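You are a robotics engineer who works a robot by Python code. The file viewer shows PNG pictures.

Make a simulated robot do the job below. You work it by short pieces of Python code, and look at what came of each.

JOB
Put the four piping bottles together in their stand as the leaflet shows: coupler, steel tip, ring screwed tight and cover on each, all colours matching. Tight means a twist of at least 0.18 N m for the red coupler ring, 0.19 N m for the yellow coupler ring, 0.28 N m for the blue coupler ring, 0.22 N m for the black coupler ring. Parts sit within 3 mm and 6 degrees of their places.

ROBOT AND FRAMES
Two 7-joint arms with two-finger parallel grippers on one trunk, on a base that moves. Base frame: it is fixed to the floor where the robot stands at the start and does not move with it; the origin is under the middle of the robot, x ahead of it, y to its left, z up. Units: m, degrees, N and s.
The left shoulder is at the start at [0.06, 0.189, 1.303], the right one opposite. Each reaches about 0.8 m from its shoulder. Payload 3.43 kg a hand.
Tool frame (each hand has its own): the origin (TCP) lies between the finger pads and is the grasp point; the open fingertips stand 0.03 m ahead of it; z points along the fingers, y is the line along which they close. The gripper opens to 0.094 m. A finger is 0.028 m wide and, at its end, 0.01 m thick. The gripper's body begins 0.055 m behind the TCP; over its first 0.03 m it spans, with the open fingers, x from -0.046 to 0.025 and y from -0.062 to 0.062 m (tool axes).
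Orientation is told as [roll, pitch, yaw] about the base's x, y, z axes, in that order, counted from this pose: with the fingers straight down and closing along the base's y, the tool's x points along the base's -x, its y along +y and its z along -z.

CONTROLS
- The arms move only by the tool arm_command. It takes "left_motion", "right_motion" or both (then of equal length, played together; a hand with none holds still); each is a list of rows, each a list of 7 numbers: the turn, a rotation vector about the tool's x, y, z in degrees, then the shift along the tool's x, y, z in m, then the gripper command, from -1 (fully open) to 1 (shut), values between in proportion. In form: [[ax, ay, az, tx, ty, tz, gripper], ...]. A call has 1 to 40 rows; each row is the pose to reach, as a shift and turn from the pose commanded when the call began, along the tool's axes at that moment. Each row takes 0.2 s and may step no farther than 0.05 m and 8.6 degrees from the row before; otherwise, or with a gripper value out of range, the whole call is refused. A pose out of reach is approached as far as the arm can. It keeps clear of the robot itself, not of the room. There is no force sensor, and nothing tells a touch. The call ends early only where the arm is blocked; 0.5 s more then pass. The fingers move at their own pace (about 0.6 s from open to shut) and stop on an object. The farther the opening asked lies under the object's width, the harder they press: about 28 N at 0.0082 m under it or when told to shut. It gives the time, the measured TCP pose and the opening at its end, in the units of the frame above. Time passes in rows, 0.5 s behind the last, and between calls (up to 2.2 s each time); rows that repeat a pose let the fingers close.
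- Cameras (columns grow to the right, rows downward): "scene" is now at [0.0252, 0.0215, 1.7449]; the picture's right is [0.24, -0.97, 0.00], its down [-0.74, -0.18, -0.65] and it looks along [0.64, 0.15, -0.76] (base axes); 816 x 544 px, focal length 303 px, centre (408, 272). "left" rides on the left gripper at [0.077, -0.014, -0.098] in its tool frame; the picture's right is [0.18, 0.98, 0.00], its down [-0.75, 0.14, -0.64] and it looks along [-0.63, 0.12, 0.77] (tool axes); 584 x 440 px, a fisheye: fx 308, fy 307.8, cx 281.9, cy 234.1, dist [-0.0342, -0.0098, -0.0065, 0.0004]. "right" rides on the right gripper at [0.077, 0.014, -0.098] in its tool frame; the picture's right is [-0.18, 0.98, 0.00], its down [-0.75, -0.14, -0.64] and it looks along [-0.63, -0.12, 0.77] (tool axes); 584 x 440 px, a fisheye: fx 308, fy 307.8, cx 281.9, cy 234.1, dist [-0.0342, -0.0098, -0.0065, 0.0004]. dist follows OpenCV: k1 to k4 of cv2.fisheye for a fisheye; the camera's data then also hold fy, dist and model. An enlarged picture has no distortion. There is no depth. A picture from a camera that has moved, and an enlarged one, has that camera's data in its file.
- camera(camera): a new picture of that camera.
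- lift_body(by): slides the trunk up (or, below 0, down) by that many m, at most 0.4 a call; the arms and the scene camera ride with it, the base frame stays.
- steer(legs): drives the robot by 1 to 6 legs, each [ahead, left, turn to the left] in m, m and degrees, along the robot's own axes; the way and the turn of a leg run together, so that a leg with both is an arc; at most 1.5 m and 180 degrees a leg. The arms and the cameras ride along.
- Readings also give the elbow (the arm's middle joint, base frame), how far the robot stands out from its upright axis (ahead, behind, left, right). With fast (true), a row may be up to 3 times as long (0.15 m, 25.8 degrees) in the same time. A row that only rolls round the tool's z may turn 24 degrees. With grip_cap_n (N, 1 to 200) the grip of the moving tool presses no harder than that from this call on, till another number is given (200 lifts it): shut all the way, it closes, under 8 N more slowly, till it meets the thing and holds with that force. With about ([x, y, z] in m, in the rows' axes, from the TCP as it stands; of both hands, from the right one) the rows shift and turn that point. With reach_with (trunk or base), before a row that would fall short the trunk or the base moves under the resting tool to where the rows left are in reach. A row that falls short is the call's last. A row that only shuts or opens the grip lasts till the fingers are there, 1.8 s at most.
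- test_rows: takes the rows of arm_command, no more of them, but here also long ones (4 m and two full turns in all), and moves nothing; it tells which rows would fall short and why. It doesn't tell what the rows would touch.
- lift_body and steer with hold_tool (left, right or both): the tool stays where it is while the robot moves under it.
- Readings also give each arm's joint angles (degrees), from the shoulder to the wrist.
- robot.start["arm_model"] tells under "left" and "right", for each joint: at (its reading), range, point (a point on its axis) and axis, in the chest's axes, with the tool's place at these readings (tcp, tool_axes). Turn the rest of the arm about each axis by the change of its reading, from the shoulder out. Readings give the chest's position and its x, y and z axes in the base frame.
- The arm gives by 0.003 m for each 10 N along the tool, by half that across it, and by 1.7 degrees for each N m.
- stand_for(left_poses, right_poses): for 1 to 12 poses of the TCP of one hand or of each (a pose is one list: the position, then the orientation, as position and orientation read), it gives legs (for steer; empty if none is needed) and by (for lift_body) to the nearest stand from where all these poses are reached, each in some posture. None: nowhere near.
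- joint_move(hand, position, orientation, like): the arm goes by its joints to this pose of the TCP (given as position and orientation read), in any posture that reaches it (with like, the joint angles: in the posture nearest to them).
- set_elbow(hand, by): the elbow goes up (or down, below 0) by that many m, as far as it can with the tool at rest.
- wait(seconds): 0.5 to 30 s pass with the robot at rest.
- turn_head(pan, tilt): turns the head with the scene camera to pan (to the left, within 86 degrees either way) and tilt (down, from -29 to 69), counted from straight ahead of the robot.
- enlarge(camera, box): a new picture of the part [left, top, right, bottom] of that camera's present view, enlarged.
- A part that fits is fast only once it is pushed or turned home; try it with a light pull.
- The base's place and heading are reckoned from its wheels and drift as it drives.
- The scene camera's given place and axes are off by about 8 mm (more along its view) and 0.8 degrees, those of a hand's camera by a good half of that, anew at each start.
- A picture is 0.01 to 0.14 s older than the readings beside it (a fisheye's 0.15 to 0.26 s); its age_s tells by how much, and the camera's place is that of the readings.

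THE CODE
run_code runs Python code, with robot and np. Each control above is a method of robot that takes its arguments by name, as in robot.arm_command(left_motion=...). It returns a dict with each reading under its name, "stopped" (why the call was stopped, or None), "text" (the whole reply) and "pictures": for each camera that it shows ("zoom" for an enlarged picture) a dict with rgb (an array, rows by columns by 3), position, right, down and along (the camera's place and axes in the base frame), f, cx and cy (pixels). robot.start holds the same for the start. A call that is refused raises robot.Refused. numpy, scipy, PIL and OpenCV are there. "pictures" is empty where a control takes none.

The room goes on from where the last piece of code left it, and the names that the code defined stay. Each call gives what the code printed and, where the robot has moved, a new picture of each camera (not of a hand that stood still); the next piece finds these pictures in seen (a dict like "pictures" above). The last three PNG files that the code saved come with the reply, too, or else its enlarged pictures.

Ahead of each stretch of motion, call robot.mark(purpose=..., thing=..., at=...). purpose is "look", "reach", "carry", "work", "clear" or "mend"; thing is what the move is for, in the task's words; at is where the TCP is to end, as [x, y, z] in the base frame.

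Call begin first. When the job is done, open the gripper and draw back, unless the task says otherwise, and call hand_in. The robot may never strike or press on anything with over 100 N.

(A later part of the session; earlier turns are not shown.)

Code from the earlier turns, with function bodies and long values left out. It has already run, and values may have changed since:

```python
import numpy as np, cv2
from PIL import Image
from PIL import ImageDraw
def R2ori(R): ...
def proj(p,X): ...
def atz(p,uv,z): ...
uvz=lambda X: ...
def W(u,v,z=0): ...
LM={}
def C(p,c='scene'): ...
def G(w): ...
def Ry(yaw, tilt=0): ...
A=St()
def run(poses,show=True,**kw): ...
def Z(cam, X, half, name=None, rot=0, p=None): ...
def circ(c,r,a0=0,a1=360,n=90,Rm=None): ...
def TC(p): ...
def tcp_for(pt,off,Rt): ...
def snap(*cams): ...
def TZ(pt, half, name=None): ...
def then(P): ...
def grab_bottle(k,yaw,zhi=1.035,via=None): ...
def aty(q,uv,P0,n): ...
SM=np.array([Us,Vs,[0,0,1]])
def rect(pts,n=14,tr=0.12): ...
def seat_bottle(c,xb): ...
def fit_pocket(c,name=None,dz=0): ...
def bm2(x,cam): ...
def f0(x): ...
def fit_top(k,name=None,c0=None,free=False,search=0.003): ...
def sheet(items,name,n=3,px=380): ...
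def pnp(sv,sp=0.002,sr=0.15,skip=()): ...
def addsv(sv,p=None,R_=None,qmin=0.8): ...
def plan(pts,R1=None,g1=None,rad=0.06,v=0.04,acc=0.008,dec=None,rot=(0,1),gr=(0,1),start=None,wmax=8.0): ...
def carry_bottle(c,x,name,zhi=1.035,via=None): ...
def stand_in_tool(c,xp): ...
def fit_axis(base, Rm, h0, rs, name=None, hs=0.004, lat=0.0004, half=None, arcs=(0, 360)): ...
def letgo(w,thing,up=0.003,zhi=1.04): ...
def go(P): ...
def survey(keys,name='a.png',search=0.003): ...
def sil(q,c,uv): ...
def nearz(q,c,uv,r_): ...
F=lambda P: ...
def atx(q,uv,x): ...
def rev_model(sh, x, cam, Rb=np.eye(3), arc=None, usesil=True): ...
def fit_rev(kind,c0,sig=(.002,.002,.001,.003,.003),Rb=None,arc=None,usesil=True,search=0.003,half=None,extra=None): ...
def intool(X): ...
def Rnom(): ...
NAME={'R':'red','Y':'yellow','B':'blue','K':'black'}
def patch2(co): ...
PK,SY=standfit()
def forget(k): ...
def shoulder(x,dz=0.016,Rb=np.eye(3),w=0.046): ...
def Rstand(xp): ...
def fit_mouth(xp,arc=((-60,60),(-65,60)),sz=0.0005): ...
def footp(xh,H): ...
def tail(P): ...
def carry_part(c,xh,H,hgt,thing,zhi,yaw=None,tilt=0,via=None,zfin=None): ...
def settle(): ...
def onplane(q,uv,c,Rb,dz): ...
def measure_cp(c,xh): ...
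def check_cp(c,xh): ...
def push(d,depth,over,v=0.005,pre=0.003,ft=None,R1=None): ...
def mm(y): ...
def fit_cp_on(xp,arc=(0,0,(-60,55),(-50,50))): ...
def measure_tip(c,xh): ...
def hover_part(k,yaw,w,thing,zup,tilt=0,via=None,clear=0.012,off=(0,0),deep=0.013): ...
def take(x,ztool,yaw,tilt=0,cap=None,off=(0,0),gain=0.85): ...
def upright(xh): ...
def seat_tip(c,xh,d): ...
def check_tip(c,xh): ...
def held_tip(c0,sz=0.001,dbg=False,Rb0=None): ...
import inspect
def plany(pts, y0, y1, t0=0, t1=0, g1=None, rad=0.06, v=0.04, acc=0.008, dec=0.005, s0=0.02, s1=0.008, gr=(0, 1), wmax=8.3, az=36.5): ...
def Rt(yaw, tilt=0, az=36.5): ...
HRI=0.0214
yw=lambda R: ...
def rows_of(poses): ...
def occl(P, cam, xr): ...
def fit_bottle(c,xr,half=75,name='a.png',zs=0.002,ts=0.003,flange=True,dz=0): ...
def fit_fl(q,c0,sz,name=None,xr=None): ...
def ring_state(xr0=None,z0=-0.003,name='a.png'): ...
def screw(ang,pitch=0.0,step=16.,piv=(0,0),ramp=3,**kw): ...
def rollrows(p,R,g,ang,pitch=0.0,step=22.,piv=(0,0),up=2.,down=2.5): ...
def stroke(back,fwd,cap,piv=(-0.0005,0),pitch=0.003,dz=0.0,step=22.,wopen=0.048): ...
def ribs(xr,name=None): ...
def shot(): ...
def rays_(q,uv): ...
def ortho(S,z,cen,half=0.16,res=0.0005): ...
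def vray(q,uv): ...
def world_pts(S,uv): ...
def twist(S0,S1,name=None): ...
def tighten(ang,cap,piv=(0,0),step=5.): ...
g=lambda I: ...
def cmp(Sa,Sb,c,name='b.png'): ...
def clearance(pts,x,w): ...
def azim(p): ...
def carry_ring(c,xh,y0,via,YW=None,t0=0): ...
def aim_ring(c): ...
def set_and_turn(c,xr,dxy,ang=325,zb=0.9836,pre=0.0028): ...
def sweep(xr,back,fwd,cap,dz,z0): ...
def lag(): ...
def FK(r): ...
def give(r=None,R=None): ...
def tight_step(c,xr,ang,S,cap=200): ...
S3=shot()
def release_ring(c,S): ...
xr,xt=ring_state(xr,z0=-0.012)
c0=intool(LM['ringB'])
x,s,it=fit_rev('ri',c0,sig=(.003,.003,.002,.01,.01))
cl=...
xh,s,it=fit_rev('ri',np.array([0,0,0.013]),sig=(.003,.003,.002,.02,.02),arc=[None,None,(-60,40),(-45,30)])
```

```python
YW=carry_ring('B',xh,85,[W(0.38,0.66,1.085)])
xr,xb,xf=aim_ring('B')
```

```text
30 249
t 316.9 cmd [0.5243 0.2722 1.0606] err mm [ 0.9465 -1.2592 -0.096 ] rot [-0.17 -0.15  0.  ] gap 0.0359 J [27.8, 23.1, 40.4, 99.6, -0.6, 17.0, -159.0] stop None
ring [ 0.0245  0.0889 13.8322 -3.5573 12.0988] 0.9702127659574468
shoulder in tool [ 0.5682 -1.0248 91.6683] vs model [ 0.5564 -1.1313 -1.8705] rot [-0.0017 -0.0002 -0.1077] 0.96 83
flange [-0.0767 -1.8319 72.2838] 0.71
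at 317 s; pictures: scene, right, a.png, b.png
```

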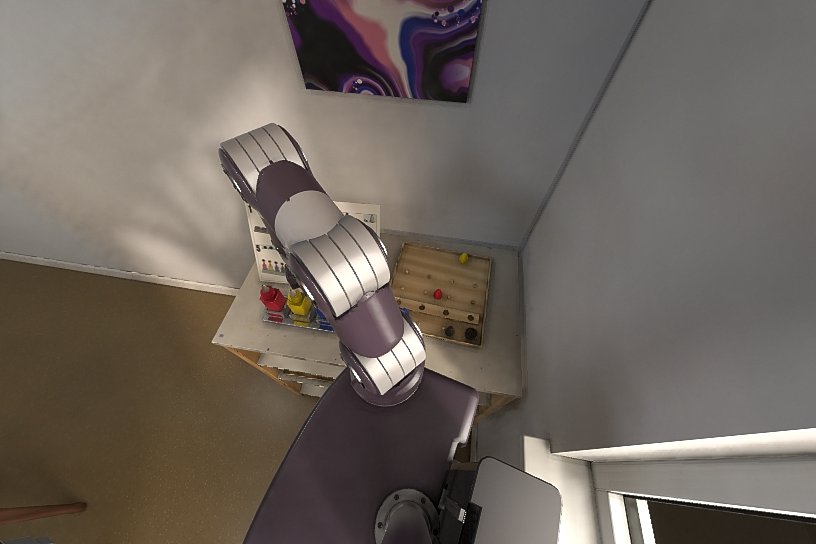

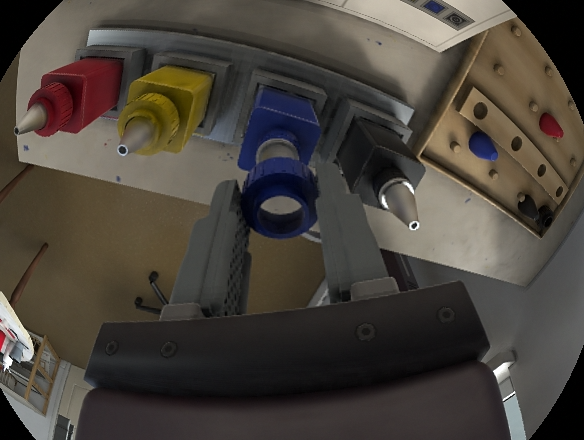

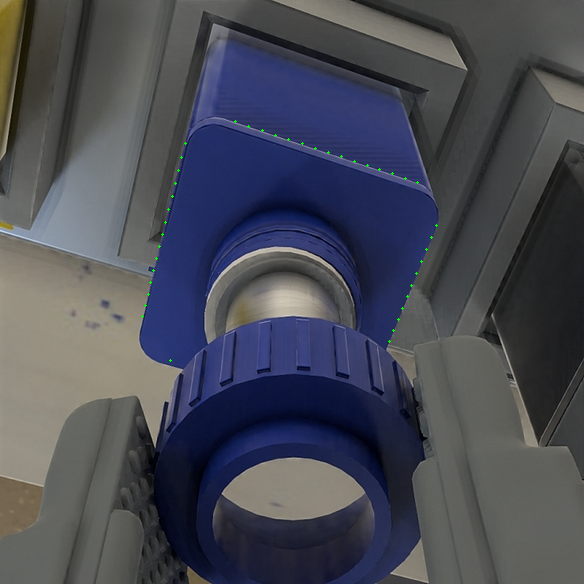

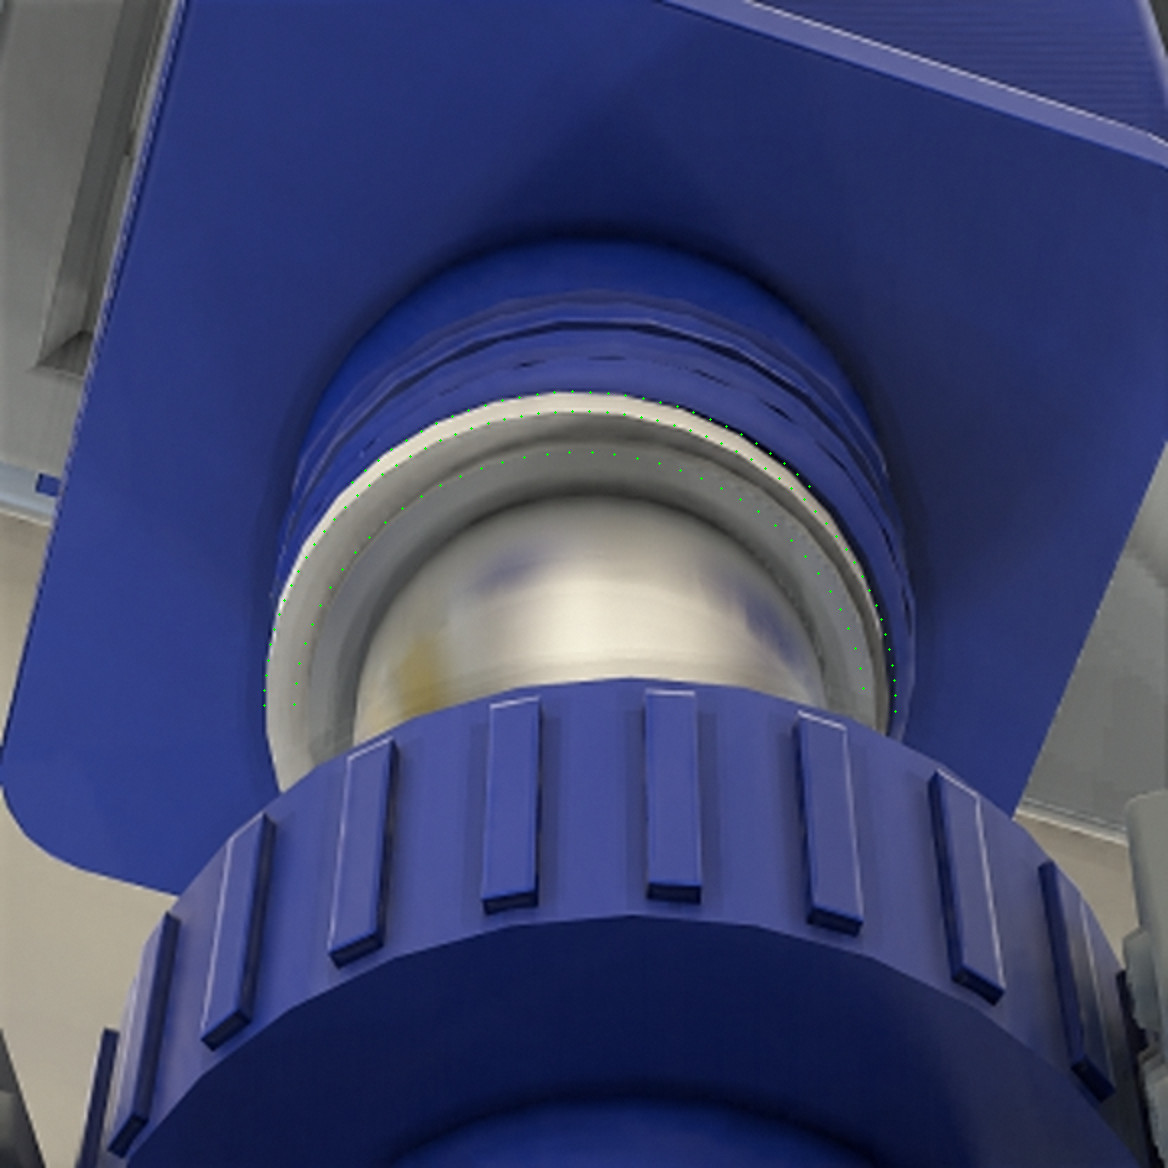

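```python
xr=set_and_turn('B',xr,(-0.0003,-0.0012),pre=0.0024)
```

```text
t 319.4 cmd [0.523  0.2723 1.0164] err mm [1.6743 0.5908 3.1678] rot [-0.04 -0.09 -0.  ] gap 0.0359 J [27.6, 30.1, 42.4, 95.1, -0.8, 12.5, -158.7] stop None
ring [-0.22  0.03 14.33 -4.94 15.38] 0.98 tip [-1.31 -0.12 -0.19] 0.98 out by size 14.53 out if centred 15.83 dy 0.06
rib phase 1.8
t 323.6 cmd [0.5229 0.2723 1.0151] err mm [ 0.9084 -0.0174  3.222 ] rot [ 0.02 -0.1   0.4 ] gap 0.0359 J [27.6, 29.4, 44.2, 94.0, -0.2, 12.3, 165.3] stop None
ring [-0.34 -0.   14.52 -5.73 14.66] 0.96 tip [-1.13 -0.07 -3.13] 1.0 out by size 17.65 out if centred 18.58 dy 0.08
rib phase 0.76
slip 1.0476212989467246
at 324 s; pictures: scene, right, a.png
```

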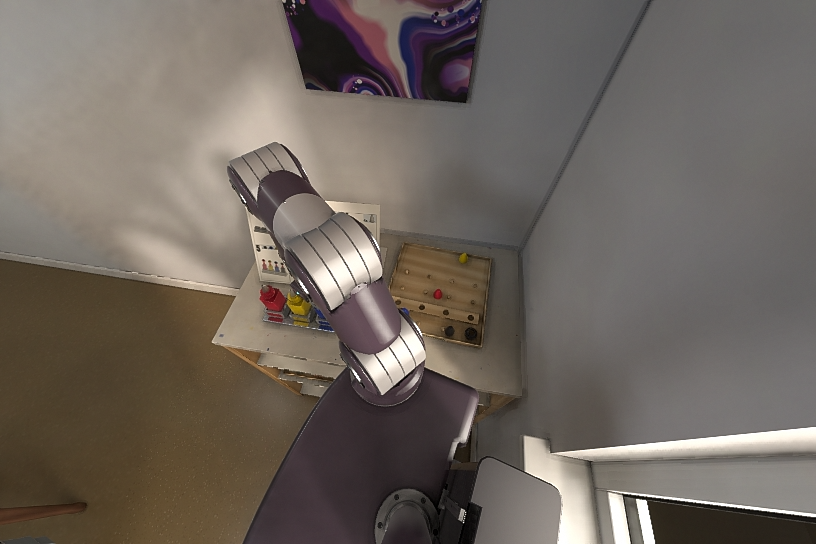

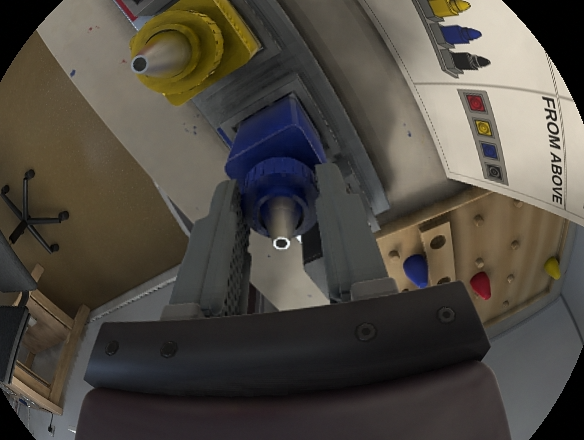

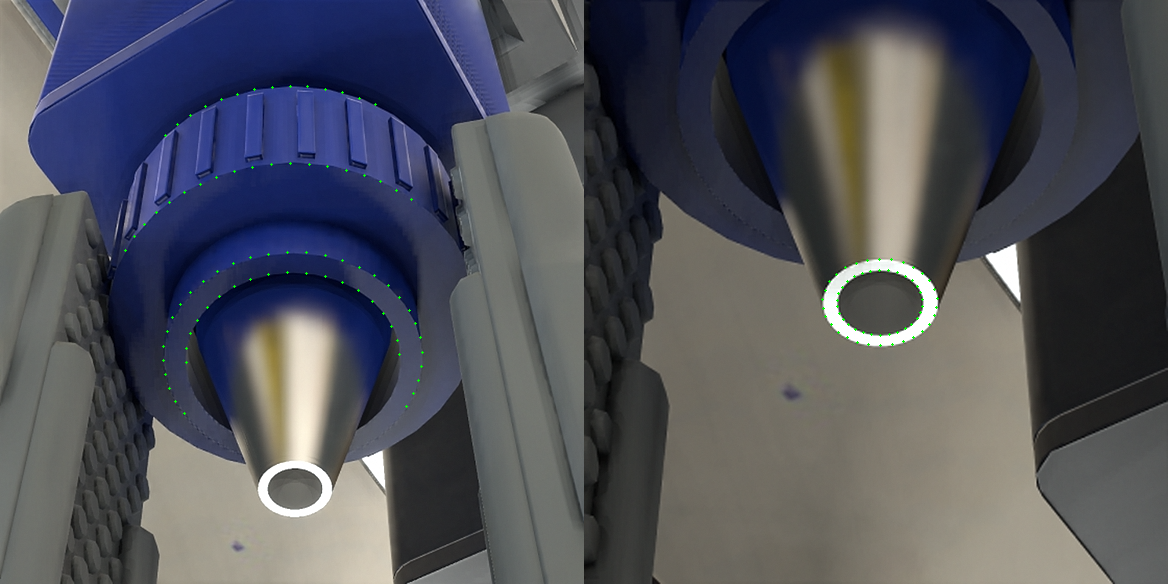

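```python
xr,out,sl=sweep(xr,326,326,7,-0.0005,-0.008)
assert 19.3<out<21.4
xr,out,sl=sweep(xr,326,326,7,0.0,-0.011)
```

```text
rib phase 0.77
35
t 332.4 cmd [0.5229 0.2723 1.0119] err mm [0.2084 0.0826 0.6387] rot [-0.15 -0.24  0.  ] gap 0.0361 J [27.5, 30.7, 43.6, 94.0, -0.9, 11.8, 166.5] stop None
ring [ 0.58  0.03 11.11 -3.51  1.95] 0.96 tip [ 0.12 -0.1  -9.4 ] 0.99 out by size 20.5 out if centred 21.01 dy -0.05
rib phase -3.16
slip mod 15 -0.07886828088493303
rib phase -3.2
35
t 341.2 cmd [0.5229 0.2723 1.0091] err mm [ 0.6084 -1.5174  0.2553] rot [ 0.27 -0.24 -0.2 ] gap 0.0367 J [27.5, 30.0, 45.8, 92.6, -0.9, 11.3, 166.6] stop None
ring [ 1.19  0.03 10.74 -4.4  -1.29] 0.96 tip [  0.67   0.34 -12.66] 0.97 out by size 23.4 out if centred 23.96 dy 0.4
rib phase 7.22
slip mod 15 0.5797284781594385
at 341 s; pictures: scene, right, a.png
```

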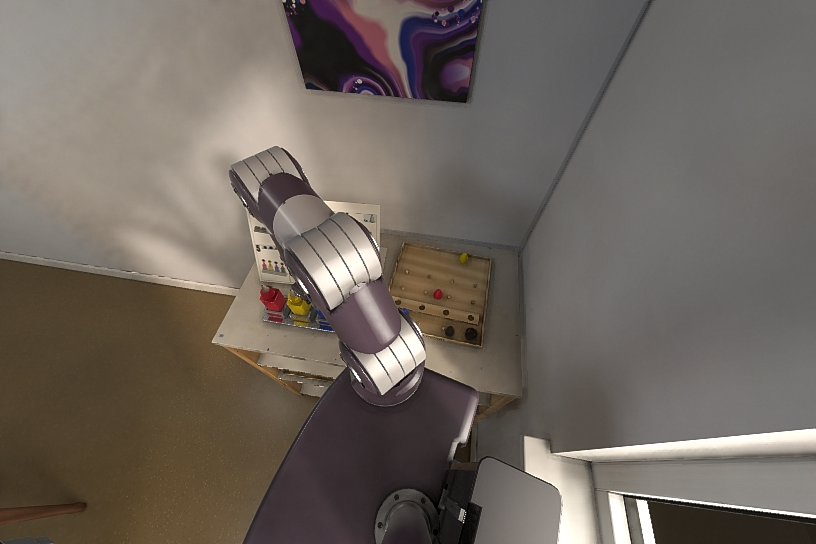

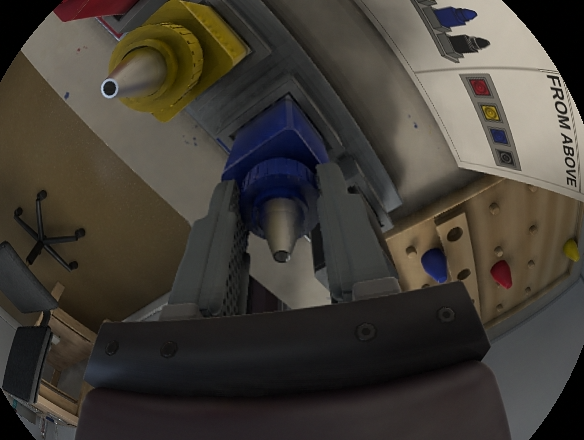

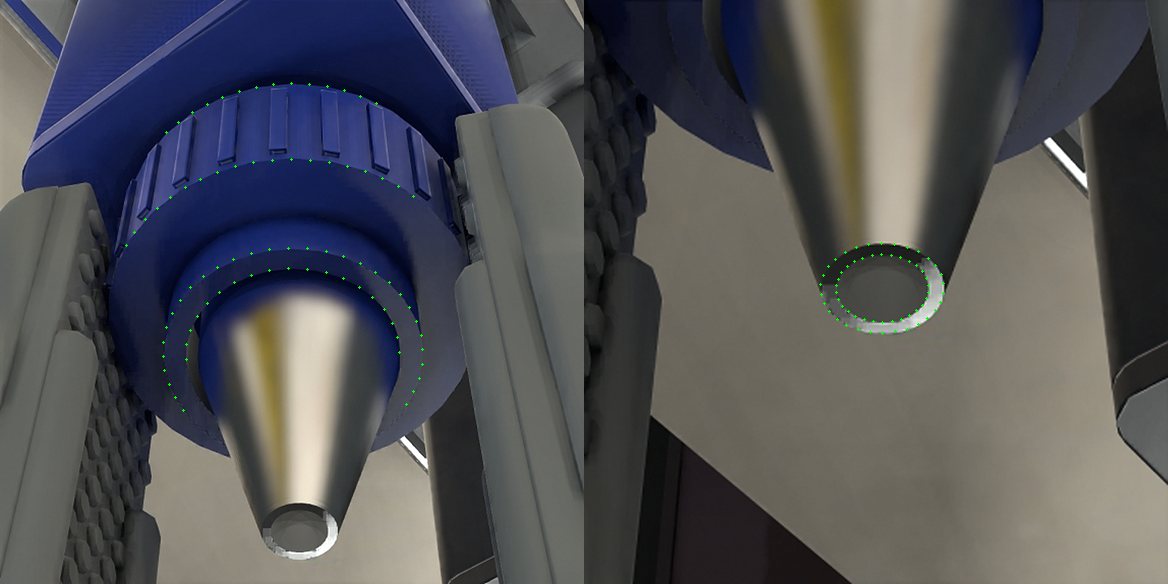

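```python
xr,out,sl=sweep(xr,200,100,10,0.0006,-0.012);print(give())
S0=shot()
ph0=ribs(xr);tighten(26,200,step=7.);print(give())
r=robot.wait(seconds=0.5);print(give(r));S1=shot()
xr,xt=ring_state(xr,z0=-0.012,name=None);ph=ribs(xr);print('slip',((ph0-ph)+1)%15-1)
def standview(S,c,name='b.png'):
    I=Image.fromarray(ortho(S,0.8742,PK[c],0.2,0.0006));d_=ImageDraw.Draw(I)
    for k in 'RYBK':
        for cs in ([24,-46.7],[-24,-46.7],[24,-34.7],[-24,-34.7]):
            X=PK[k]+SM.T@np.r_[np.array(cs)/1000,0];u=((X[0]-PK[c][0]+0.2)/0.0006,(0.2-(X[1]-PK[c][1]))/0.0006);d_.ellipse([u[0]-2,u[1]-2,u[0]+2,u[1]+2],fill=(0,255,0))
    I.save(name)
standview(S1,'B')
```

```text
rib phase 7.2
19
t 347.7 cmd [0.5229 0.2723 1.0089] err mm [ 0.8084 -1.2174  0.4887] rot [0.  0.  0.1] gap 0.0366 J [27.7, 30.8, 44.4, 93.4, 0.3, 11.2, 65.0] stop None
ring [-1.05  0.09 11.66 -1.81 13.07] 0.96 tip [ -2.16  -0.14 -11.53] 0.96 out by size 23.2 out if centred 24.36 dy -0.03
rib phase -6.78
slip mod 15 3.9799419611701126
[0.1595 0.0943 0.1231]
rib phase -6.74
t 349.3 cmd [0.5229 0.2723 1.0089] err mm [-0.3916 -0.3174  0.1887] rot [ 0.2  -0.01  0.8 ] gap 0.0359 J [27.5, 30.8, 44.4, 93.4, -0.5, 11.2, 91.3] stop None
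[ 0.1446 -0.068   0.8076]
[ 0.1461 -0.0415  0.5096]
ring [-1.6   0.07 11.75 -2.35 14.58] 0.96 tip [ -2.85  -0.19 -11.42] 0.97 out by size 23.17 out if centred 24.47 dy -0.03
rib phase 5.64
slip 2.621980791158842
at 350 s; pictures: scene, right, a.png, b.png
```

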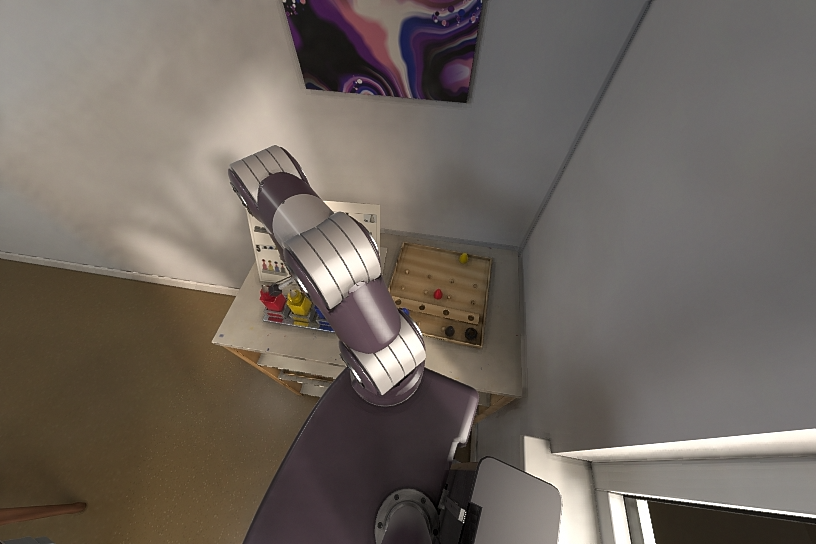

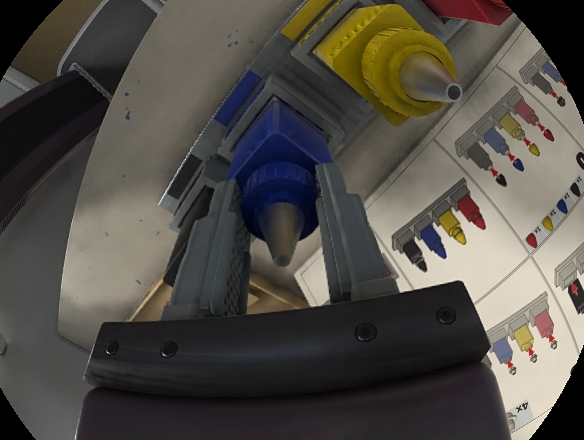

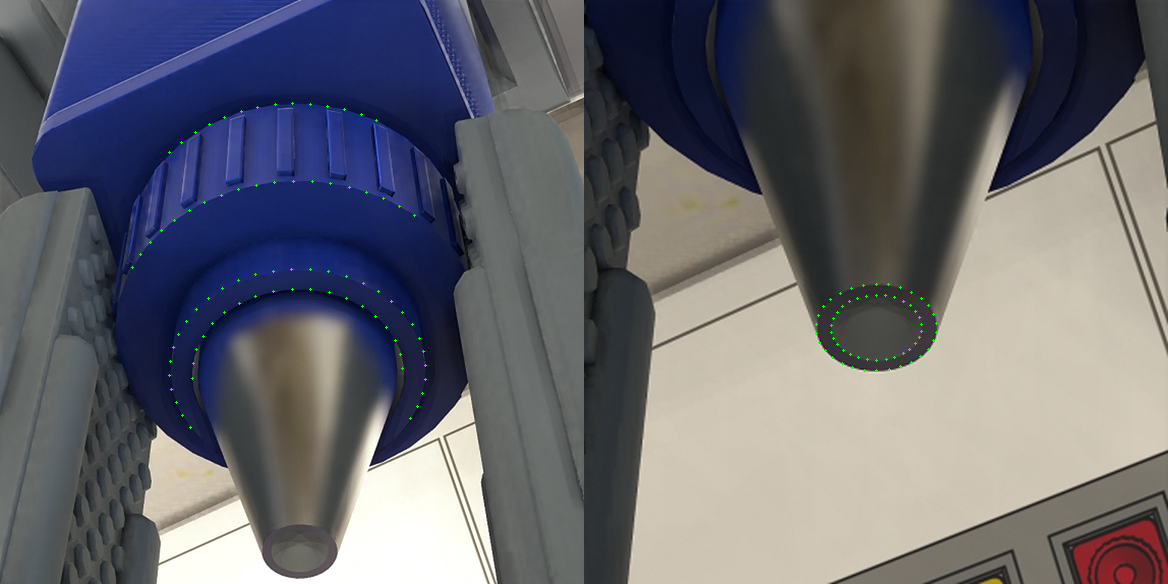

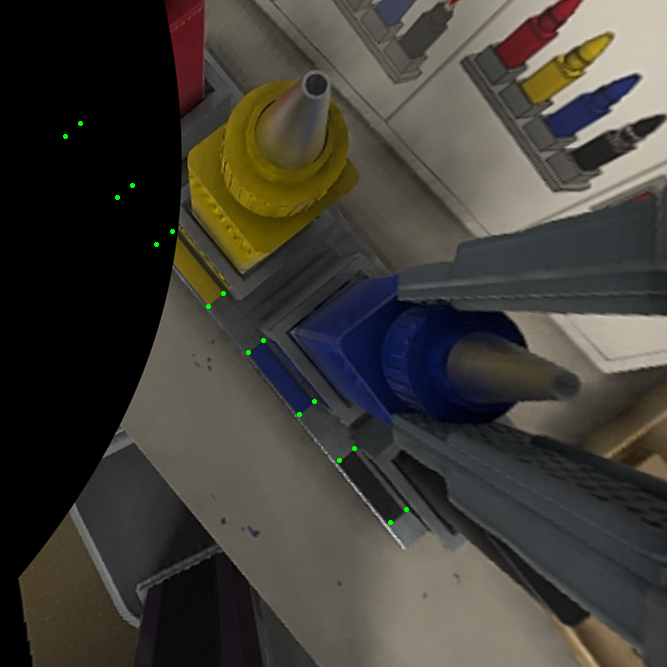

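```python
ph0=ribs(xr)
run(rollrows(A.p,A.R,1.0,14,0,6.,(xr[0],0),1.5,1.5));print(give())
r=robot.wait(seconds=0.5);print(give(r));S1=shot()
xr,xt=ring_state(xr,z0=-0.012,name=None);ph=ribs(xr);print('slip',((ph0-ph)+1)%15-1)
standview(S1,'B')
```

```text
rib phase 5.64
t 350.8 cmd [0.523  0.2727 1.0089] err mm [ 0.0474 -0.5024  0.1887] rot [ 0.07 -0.12  1.2 ] gap 0.0354 J [27.5, 30.8, 44.4, 93.3, -0.6, 11.4, 105.0] stop None
[ 0.0443 -0.0733  1.2054]
[ 0.1447 -0.1153  0.6016]
ring [-1.09  0.07 11.68 -4.39 14.84] 0.98 tip [ -2.39  -0.22 -11.42] 0.99 out by size 23.1 out if centred 24.47 dy -0.05
rib phase 0.86
slip 4.782111133796344
at 351 s; pictures: scene, right, b.png
```

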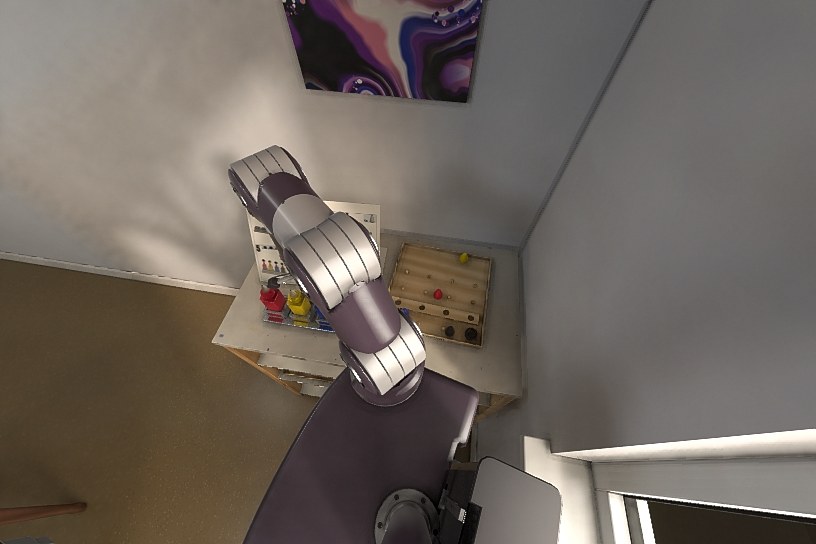

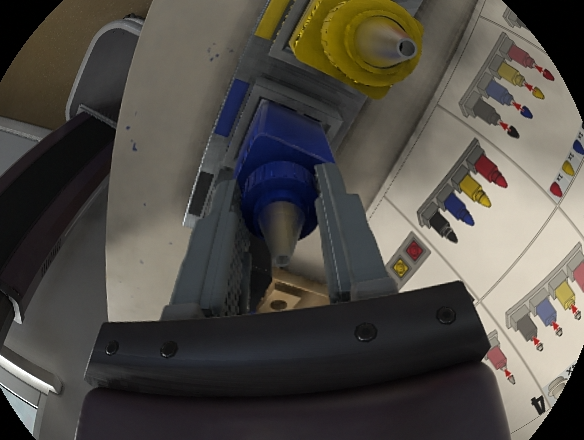

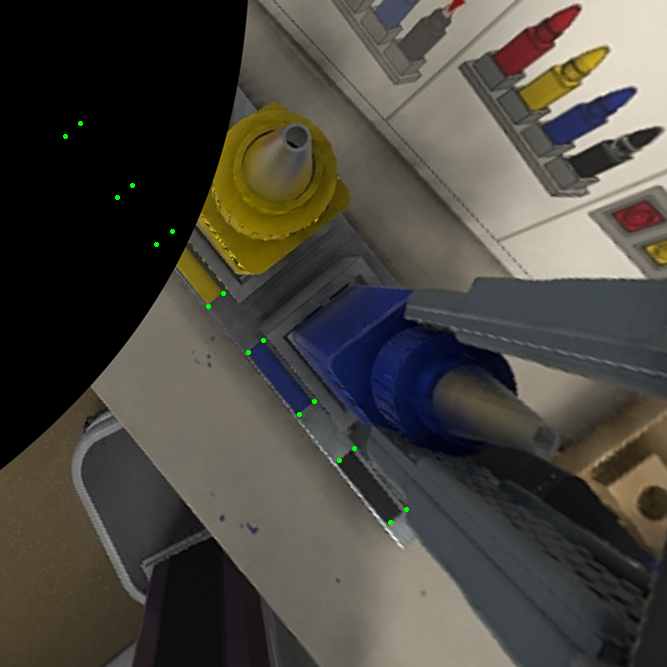

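```python
S4=release_ring('B',S1)
xr,xt=ring_state(xr,z0=-0.012);ph=ribs(xr)
print(R2ori(A.R))
```

```text
t 351.9 cmd [0.523  0.2727 1.0089] err mm [ 0.9474 -0.0024  1.0887] rot [-0.08 -0.29  0.1 ] gap 0.0501 J [27.6, 30.9, 44.4, 93.2, -0.9, 11.5, 106.3] stop None
hand moved vs order: mm [ 0.33 -0.01  0.07] deg [-0.032 -0.001 -0.478] +- 0.011 n 72 [13 10 49] med res 0.04
torque by pictures 0.28 by joints 0.65
ring [-0.84  0.23 11.94 -1.96 14.15] 0.95 tip [ -2.19  -0.03 -11.25] 0.97 out by size 23.19 out if centred 24.62 dy -0.0
rib phase 0.67
[  0.   0. -16.]
at 352 s; pictures: scene, right, a.png
```

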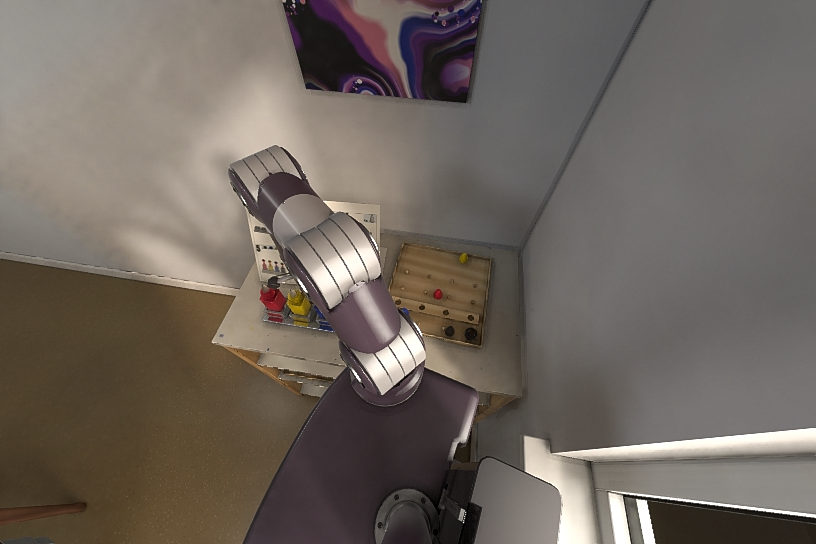

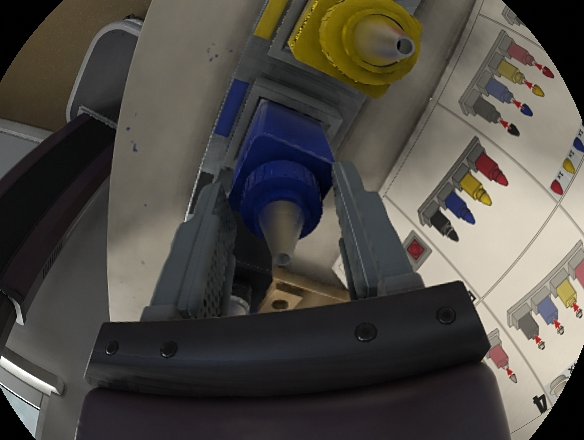

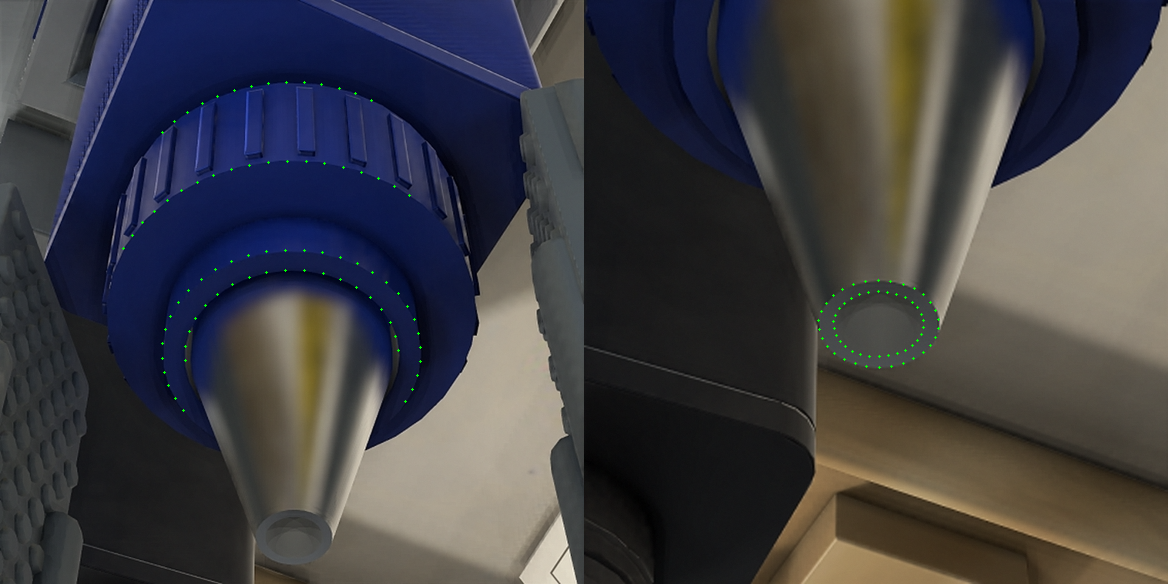

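```python
snap('scene')
z=Z('scene',LM['ringK']*0.6+LM['covK']*0.4,22,'a.png');q=C(z,'scene')
print({k:uvz(v).round(4) for k,v in LM.items() if k[0]=='b' and k[1].isupper() or k in('ringK','covK','covB','covR','covY','baseNR','board')})
I=Image.fromarray(q['rgb']);d_=ImageDraw.Draw(I)
for k,r_ in(('ringK',0.01245),('covK',0.0052)):
    for u in proj(q,circ(LM[k],r_,n=24)[0]): d_.ellipse([u[0]-1,u[1]-1,u[0]+1,u[1]+1],fill=(0,255,0))
I=I.point(lambda v:int(255*(v/255)**0.7));I.save('a.png');qs=q
```

```text
{'bFL': array([0.102 , 0.6072, 0.9063]), 'bFR': array([0.166 , 0.6067, 0.9063]), 'bNL': array([0.1017, 0.5438, 0.9064]), 'bNR': array([0.1654, 0.5434, 0.9065]), 'baseNR': array([0.2597, 0.5256, 0.8739]), 'board': array([0.2818, 0.4758, 0.1027]), 'covB': array([0.365 , 0.625 , 0.9004]), 'covK': array([0.5151, 0.5879, 0.901 ]), 'covR': array([0.4645, 0.7113, 0.901 ]), 'covY': array([0.5401, 0.872 , 0.9007]), 'ringK': array([0.5808, 0.5886, 0.8857])}
at 352 s; pictures: a.png
```

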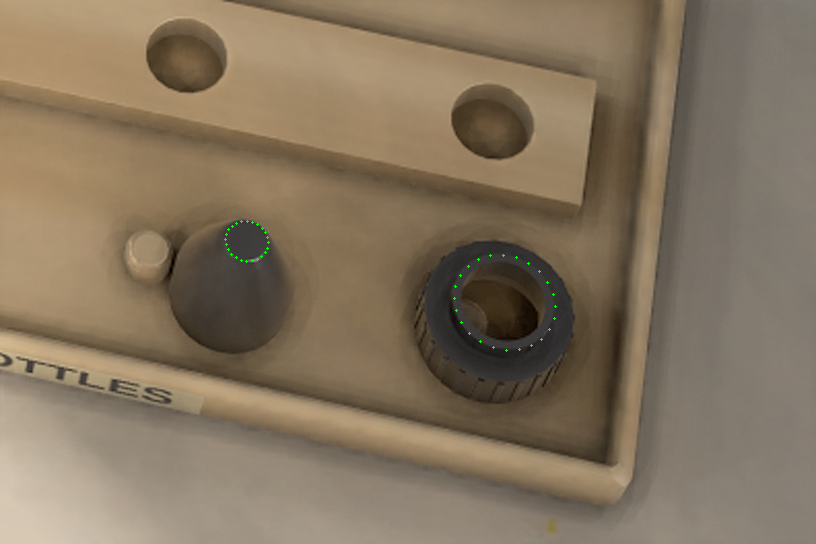

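```python
TA=np.array([[np.cos(np.radians(-53.5)),np.sin(np.radians(-53.5)),0],[np.cos(np.radians(36.5)),np.sin(np.radians(36.5)),0],[0,0,1]])
def rel(uv,z,k='ringK',q=None): 
    return (TA@(atz(q or qs,uv,z)-LM[k])*1000).round(1)[:2]
print('right rim top inner',[rel(u,0.875) for u in((622,440),(640,300),(660,130))])
print('right rim top mid',[rel(u,0.876) for u in((628,440),(646,300),(666,130))])
print('right rim floor',[rel(u,0.864) for u in((607,440),(624,300),(643,130))])
print('front rim top inner',[rel(u,0.875) for u in((600,463),(400,418),(200,372))])
print('bar top near',[rel(u,0.873) for u in((582,204),(400,166),(200,122))])
print('bar floor near',[rel(u,0.864) for u in((578,220),(400,181),(200,137))])
print('peg',rel((149,250),0.871),'cover',(TA@(LM['covK']-LM['ringK'])*1000).round(1), 'peg in ring',rel((466,322),0.871))
```

```text
right rim top inner [array([ 33.6, -24.3]), array([34.2, 13.1]), array([34.5, 60.6])]
right rim top mid [array([ 34.9, -24.4]), array([35.5, 13. ]), array([35.8, 60.5])]
right rim floor [array([ 31.7, -20.8]), array([32., 17.]), array([31.9, 65. ])]
front rim top inner [array([ 29. , -31.4]), array([-20.2, -31.3]), array([-70.1, -31. ])]
bar top near [array([17.5, 36.5]), array([-29.1,  36.2]), array([-81.1,  36.5])]
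bar floor near [array([18.2, 36. ]), array([-27.8,  36.2]), array([-80.1,  36.5])]
peg [-87.8  -0.4] cover [-65.4  -5.4  15.3] peg in ring [-7.1 -1.1]
at 352 s; pictures: none, as the robot has not moved
```

```python
hover_part('ringK',85,0.040,'black coupler ring',1.075,via=[W(0.42,0.585,1.075)],clear=0.012,deep=0.005)
settle()
c0=intool(LM['ringK'])
x,s,it=fit_rev('ri',c0,sig=(.003,.003,.002,.01,.01))
print(x*1000,s, A.p+A.R@x[:3])
sheet([it],'a.png',n=1,px=584)
```

```text
t 358.1 cmd [ 0.8248 -0.0591  0.9277] err mm [ 1.2897 -0.3725  0.3846] rot [0.11 0.09 0.  ] gap 0.0403 J [116.9, 39.9, 52.3, 85.5, 3.9, 2.2, -88.7] stop None
[-1.1132  0.8628 40.2816 -0.2063 11.0345] 0.9103942652329748 [ 0.824  -0.0579  0.8874]
at 359 s; pictures: scene, right, a.png
```

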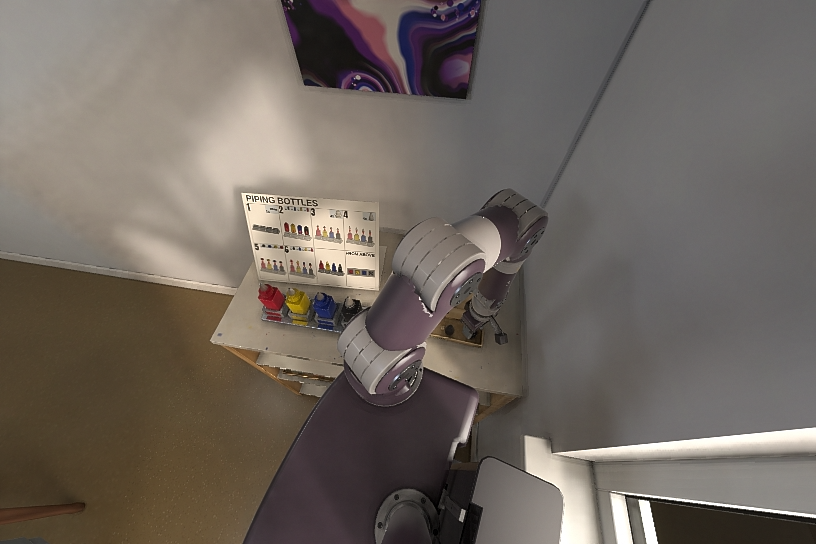

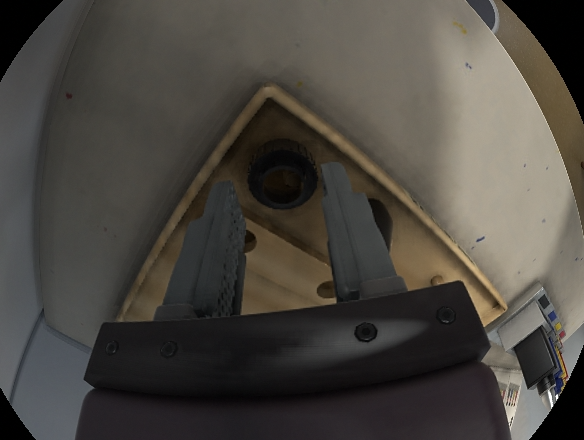

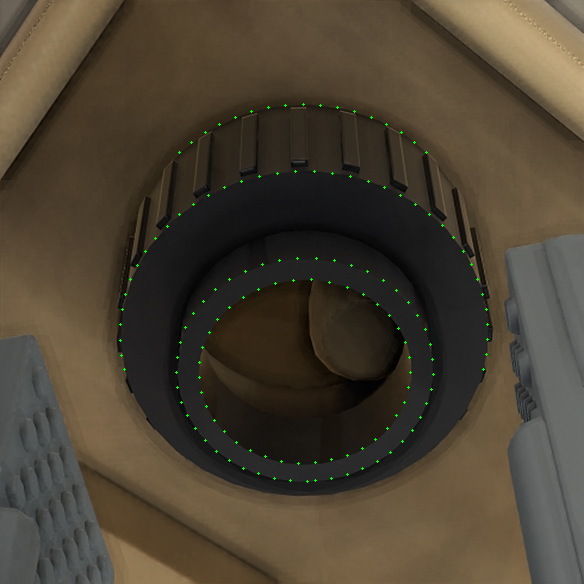

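```python
take(x,0.0258,85,cap=14)
xh,s,it=fit_rev('ri',np.array([0,0,0.0258]),sig=(.003,.003,.002,.02,.02),arc=[(-75,55),None,(-45,35),(-45,30)])
print(xh*1000,s);sheet([it],'a.png',n=1,px=584)
```

```text
t 361.1 cmd [ 0.8242 -0.0581  0.9132] err mm [2.5378 1.1209 0.9662] rot [0.11 0.09 0.  ] gap 0.0241 J [116.5, 42.7, 52.6, 83.2, 4.2, 1.5, -88.5] stop None
[ 0.9709  0.1614 25.8711 -8.7417  8.0311] 0.8982035928143712
at 361 s; pictures: scene, right, a.png
```

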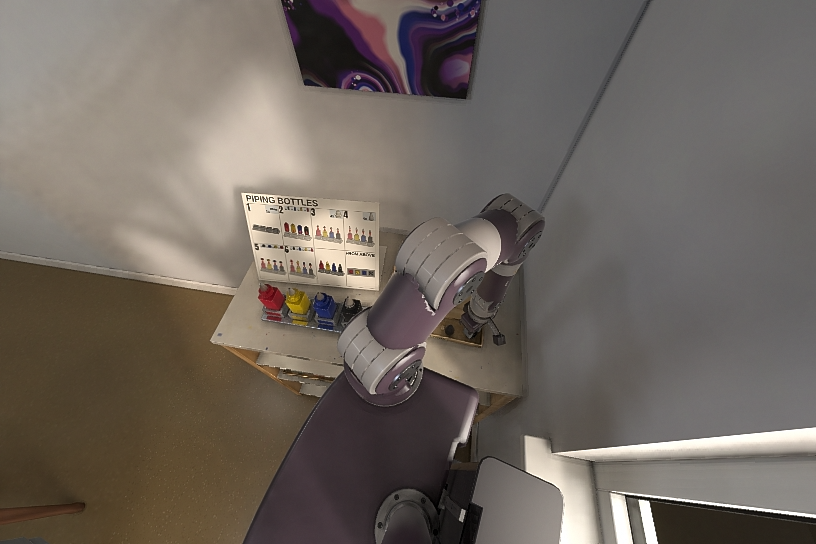

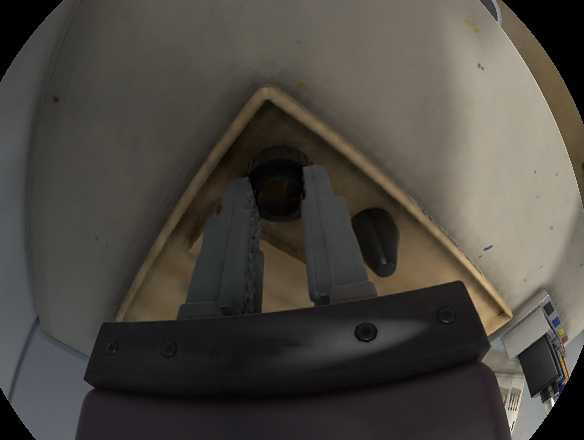

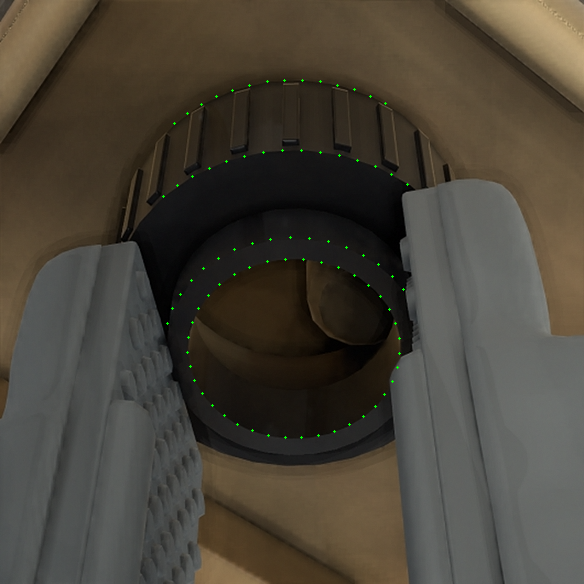

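```python
c='K';YW=236;ft=xh[:3]+[0,0,HRI];t1=tcp_for(PK[c]+[0,0,0.119],ft,Ry(YW))
P=tail(plany([np.r_[A.p[:2],A.p[2]+0.09],W(0.42,0.60,1.098),np.r_[t1[:2],1.098],t1],85,YW,rad=[0.04,0.09,0.02]));print(len(P),t1)
robot.mark(purpose='carry',thing='black coupler ring onto the black bottle',at=[float(t1[0]),float(t1[1]),1.028])
go(P);settle()
print([l for l in A.r['text'].split('\n') if 'allow' in l])
xr,s,it=fit_rev('ri',xh[:3],sig=(.003,.003,.002,.02,.02),arc=[(-75,55),None,(-45,35),(-45,30)]);print('ring',xr*1000,s)
xb,s=fit_bottle(c,xr,flange=False)
z=TZ(xb[:3]+[0.003,0,-0.016],30);xf=fit_fl(TC(z),xb[:3]+[-0.001,-0.0004,-0.0175],0.002,'b.png',xr)
```

```text
29 [0.5784 0.2066 1.0726]
t 367.7 cmd [0.5784 0.2066 1.0726] err mm [ 0.1027 -0.9739  0.5716] rot [ 0.   0.  -0.1] gap 0.024 J [39.6, 10.9, 45.6, 111.5, 0.7, 11.9, -159.1] stop None
["right joints allow a turn about the tool's z of: [330.0, -10.0]"]
ring [ 0.9211  0.1181 25.9435 -6.4502  5.4382] 0.970059880239521
shoulder in tool [  1.5858  -0.2953 103.4704] vs model [ 0.6149 -0.4566 -2.1007] rot [ 0.0024 -0.0009 -0.1868] 1.0 86
flange [ 0.9592 -0.4914 84.7705] 0.74
at 368 s; pictures: scene, right, a.png, b.png
```

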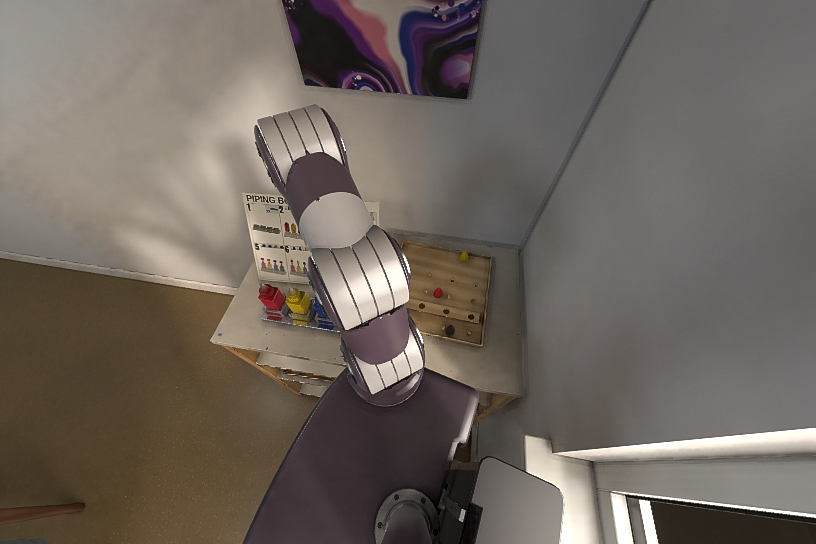

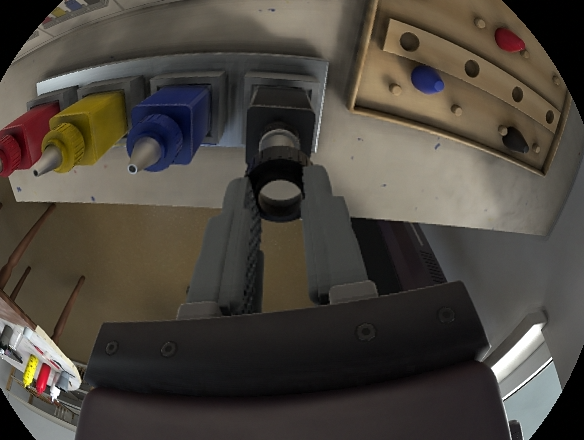

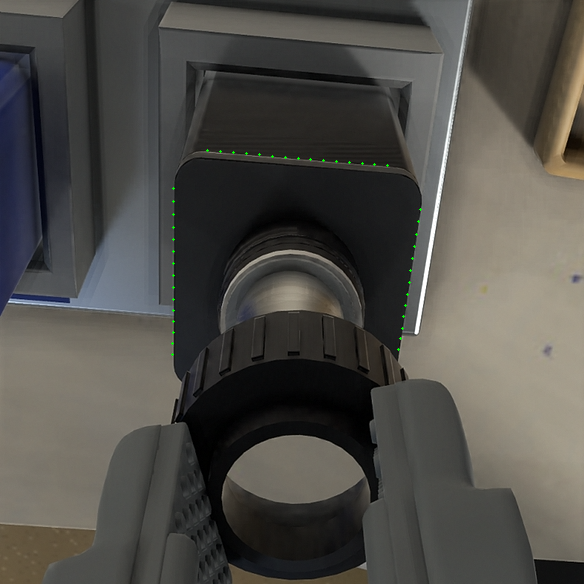

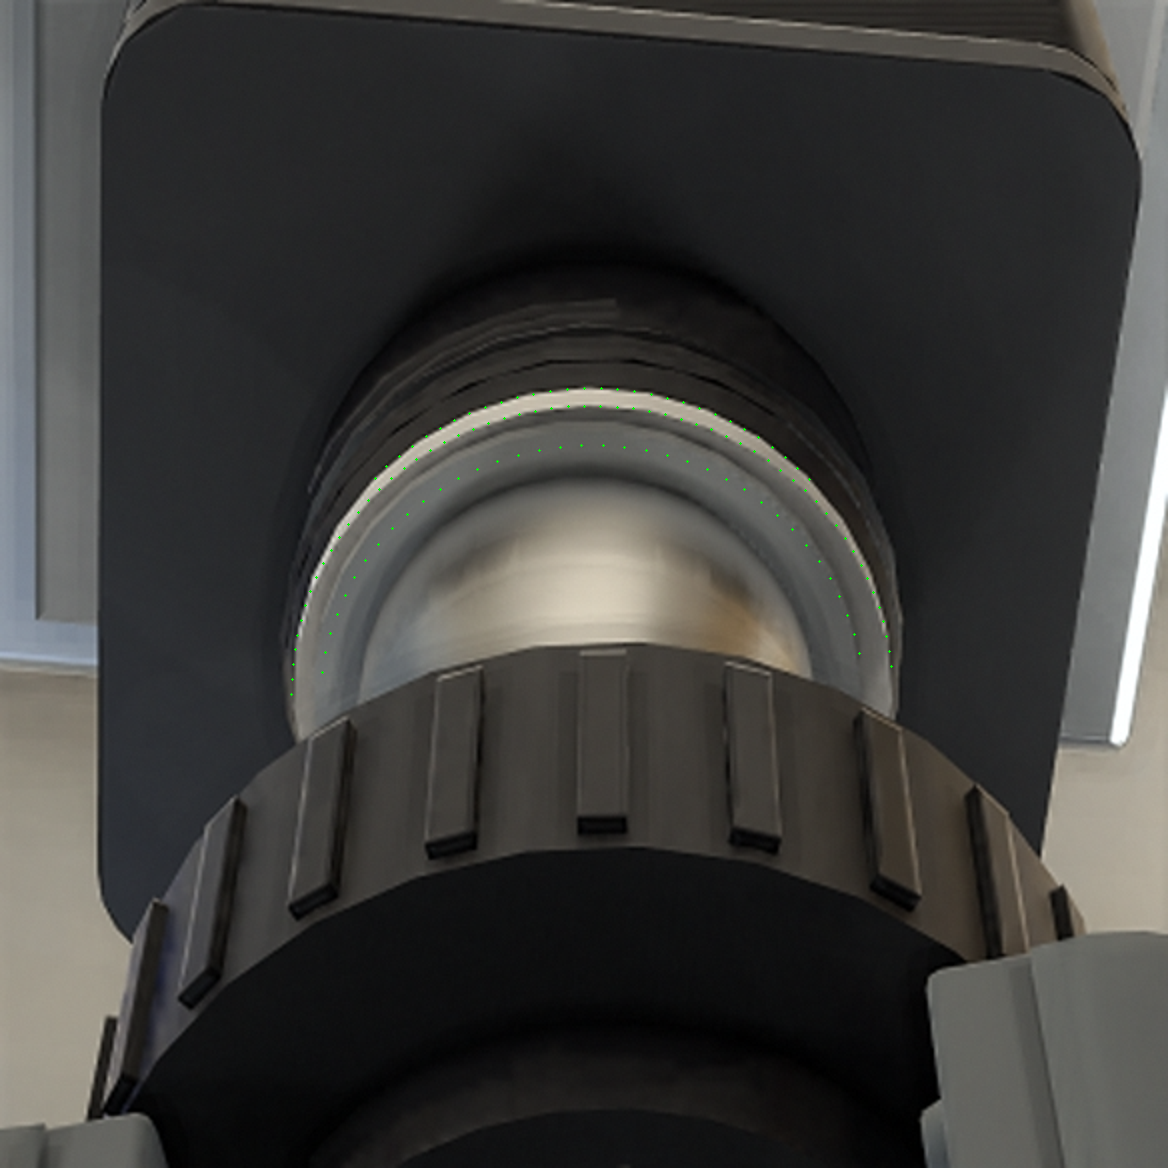

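```python
src=inspect.getsource(set_and_turn).replace("ring_state(xr,name=None)","ring_state(xr,z0=xr[2]-0.0145,name=None)").replace("z0=-0.005","z0=xr[2]-0.0175");exec(src)
xr=set_and_turn('K',xr,(0.0,-0.0006),pre=0.0022)
```

```text
t 370.4 cmd [0.5779 0.2069 1.0287] err mm [0.9002 0.1906 3.5565] rot [ 0.03 -0.14 -0.  ] gap 0.0239 J [39.4, 18.1, 48.9, 106.5, 0.5, 6.4, -158.8] stop None
ring [ 0.97  0.14 25.82 -7.66  1.34] 0.81 tip [ 0.38 -0.29 11.92] 0.85 out by size 13.9 out if centred 14.72 dy -0.31
rib phase -3.31
t 374.5 cmd [0.5785 0.2067 1.0274] err mm [ 1.6424 -0.0442  2.5106] rot [ 0.1 -0.1  0.2] gap 0.0238 J [39.4, 16.8, 50.0, 106.2, -0.1, 6.9, 166.6] stop None
ring [ 1.    0.11 25.16 -1.81  6.14] 0.86 tip [0.02 0.09 9.08] 1.0 out by size 16.07 out if centred 17.39 dy 0.16
rib phase -3.65
slip 0.3405742011260209
at 374 s; pictures: scene, right, a.png
```

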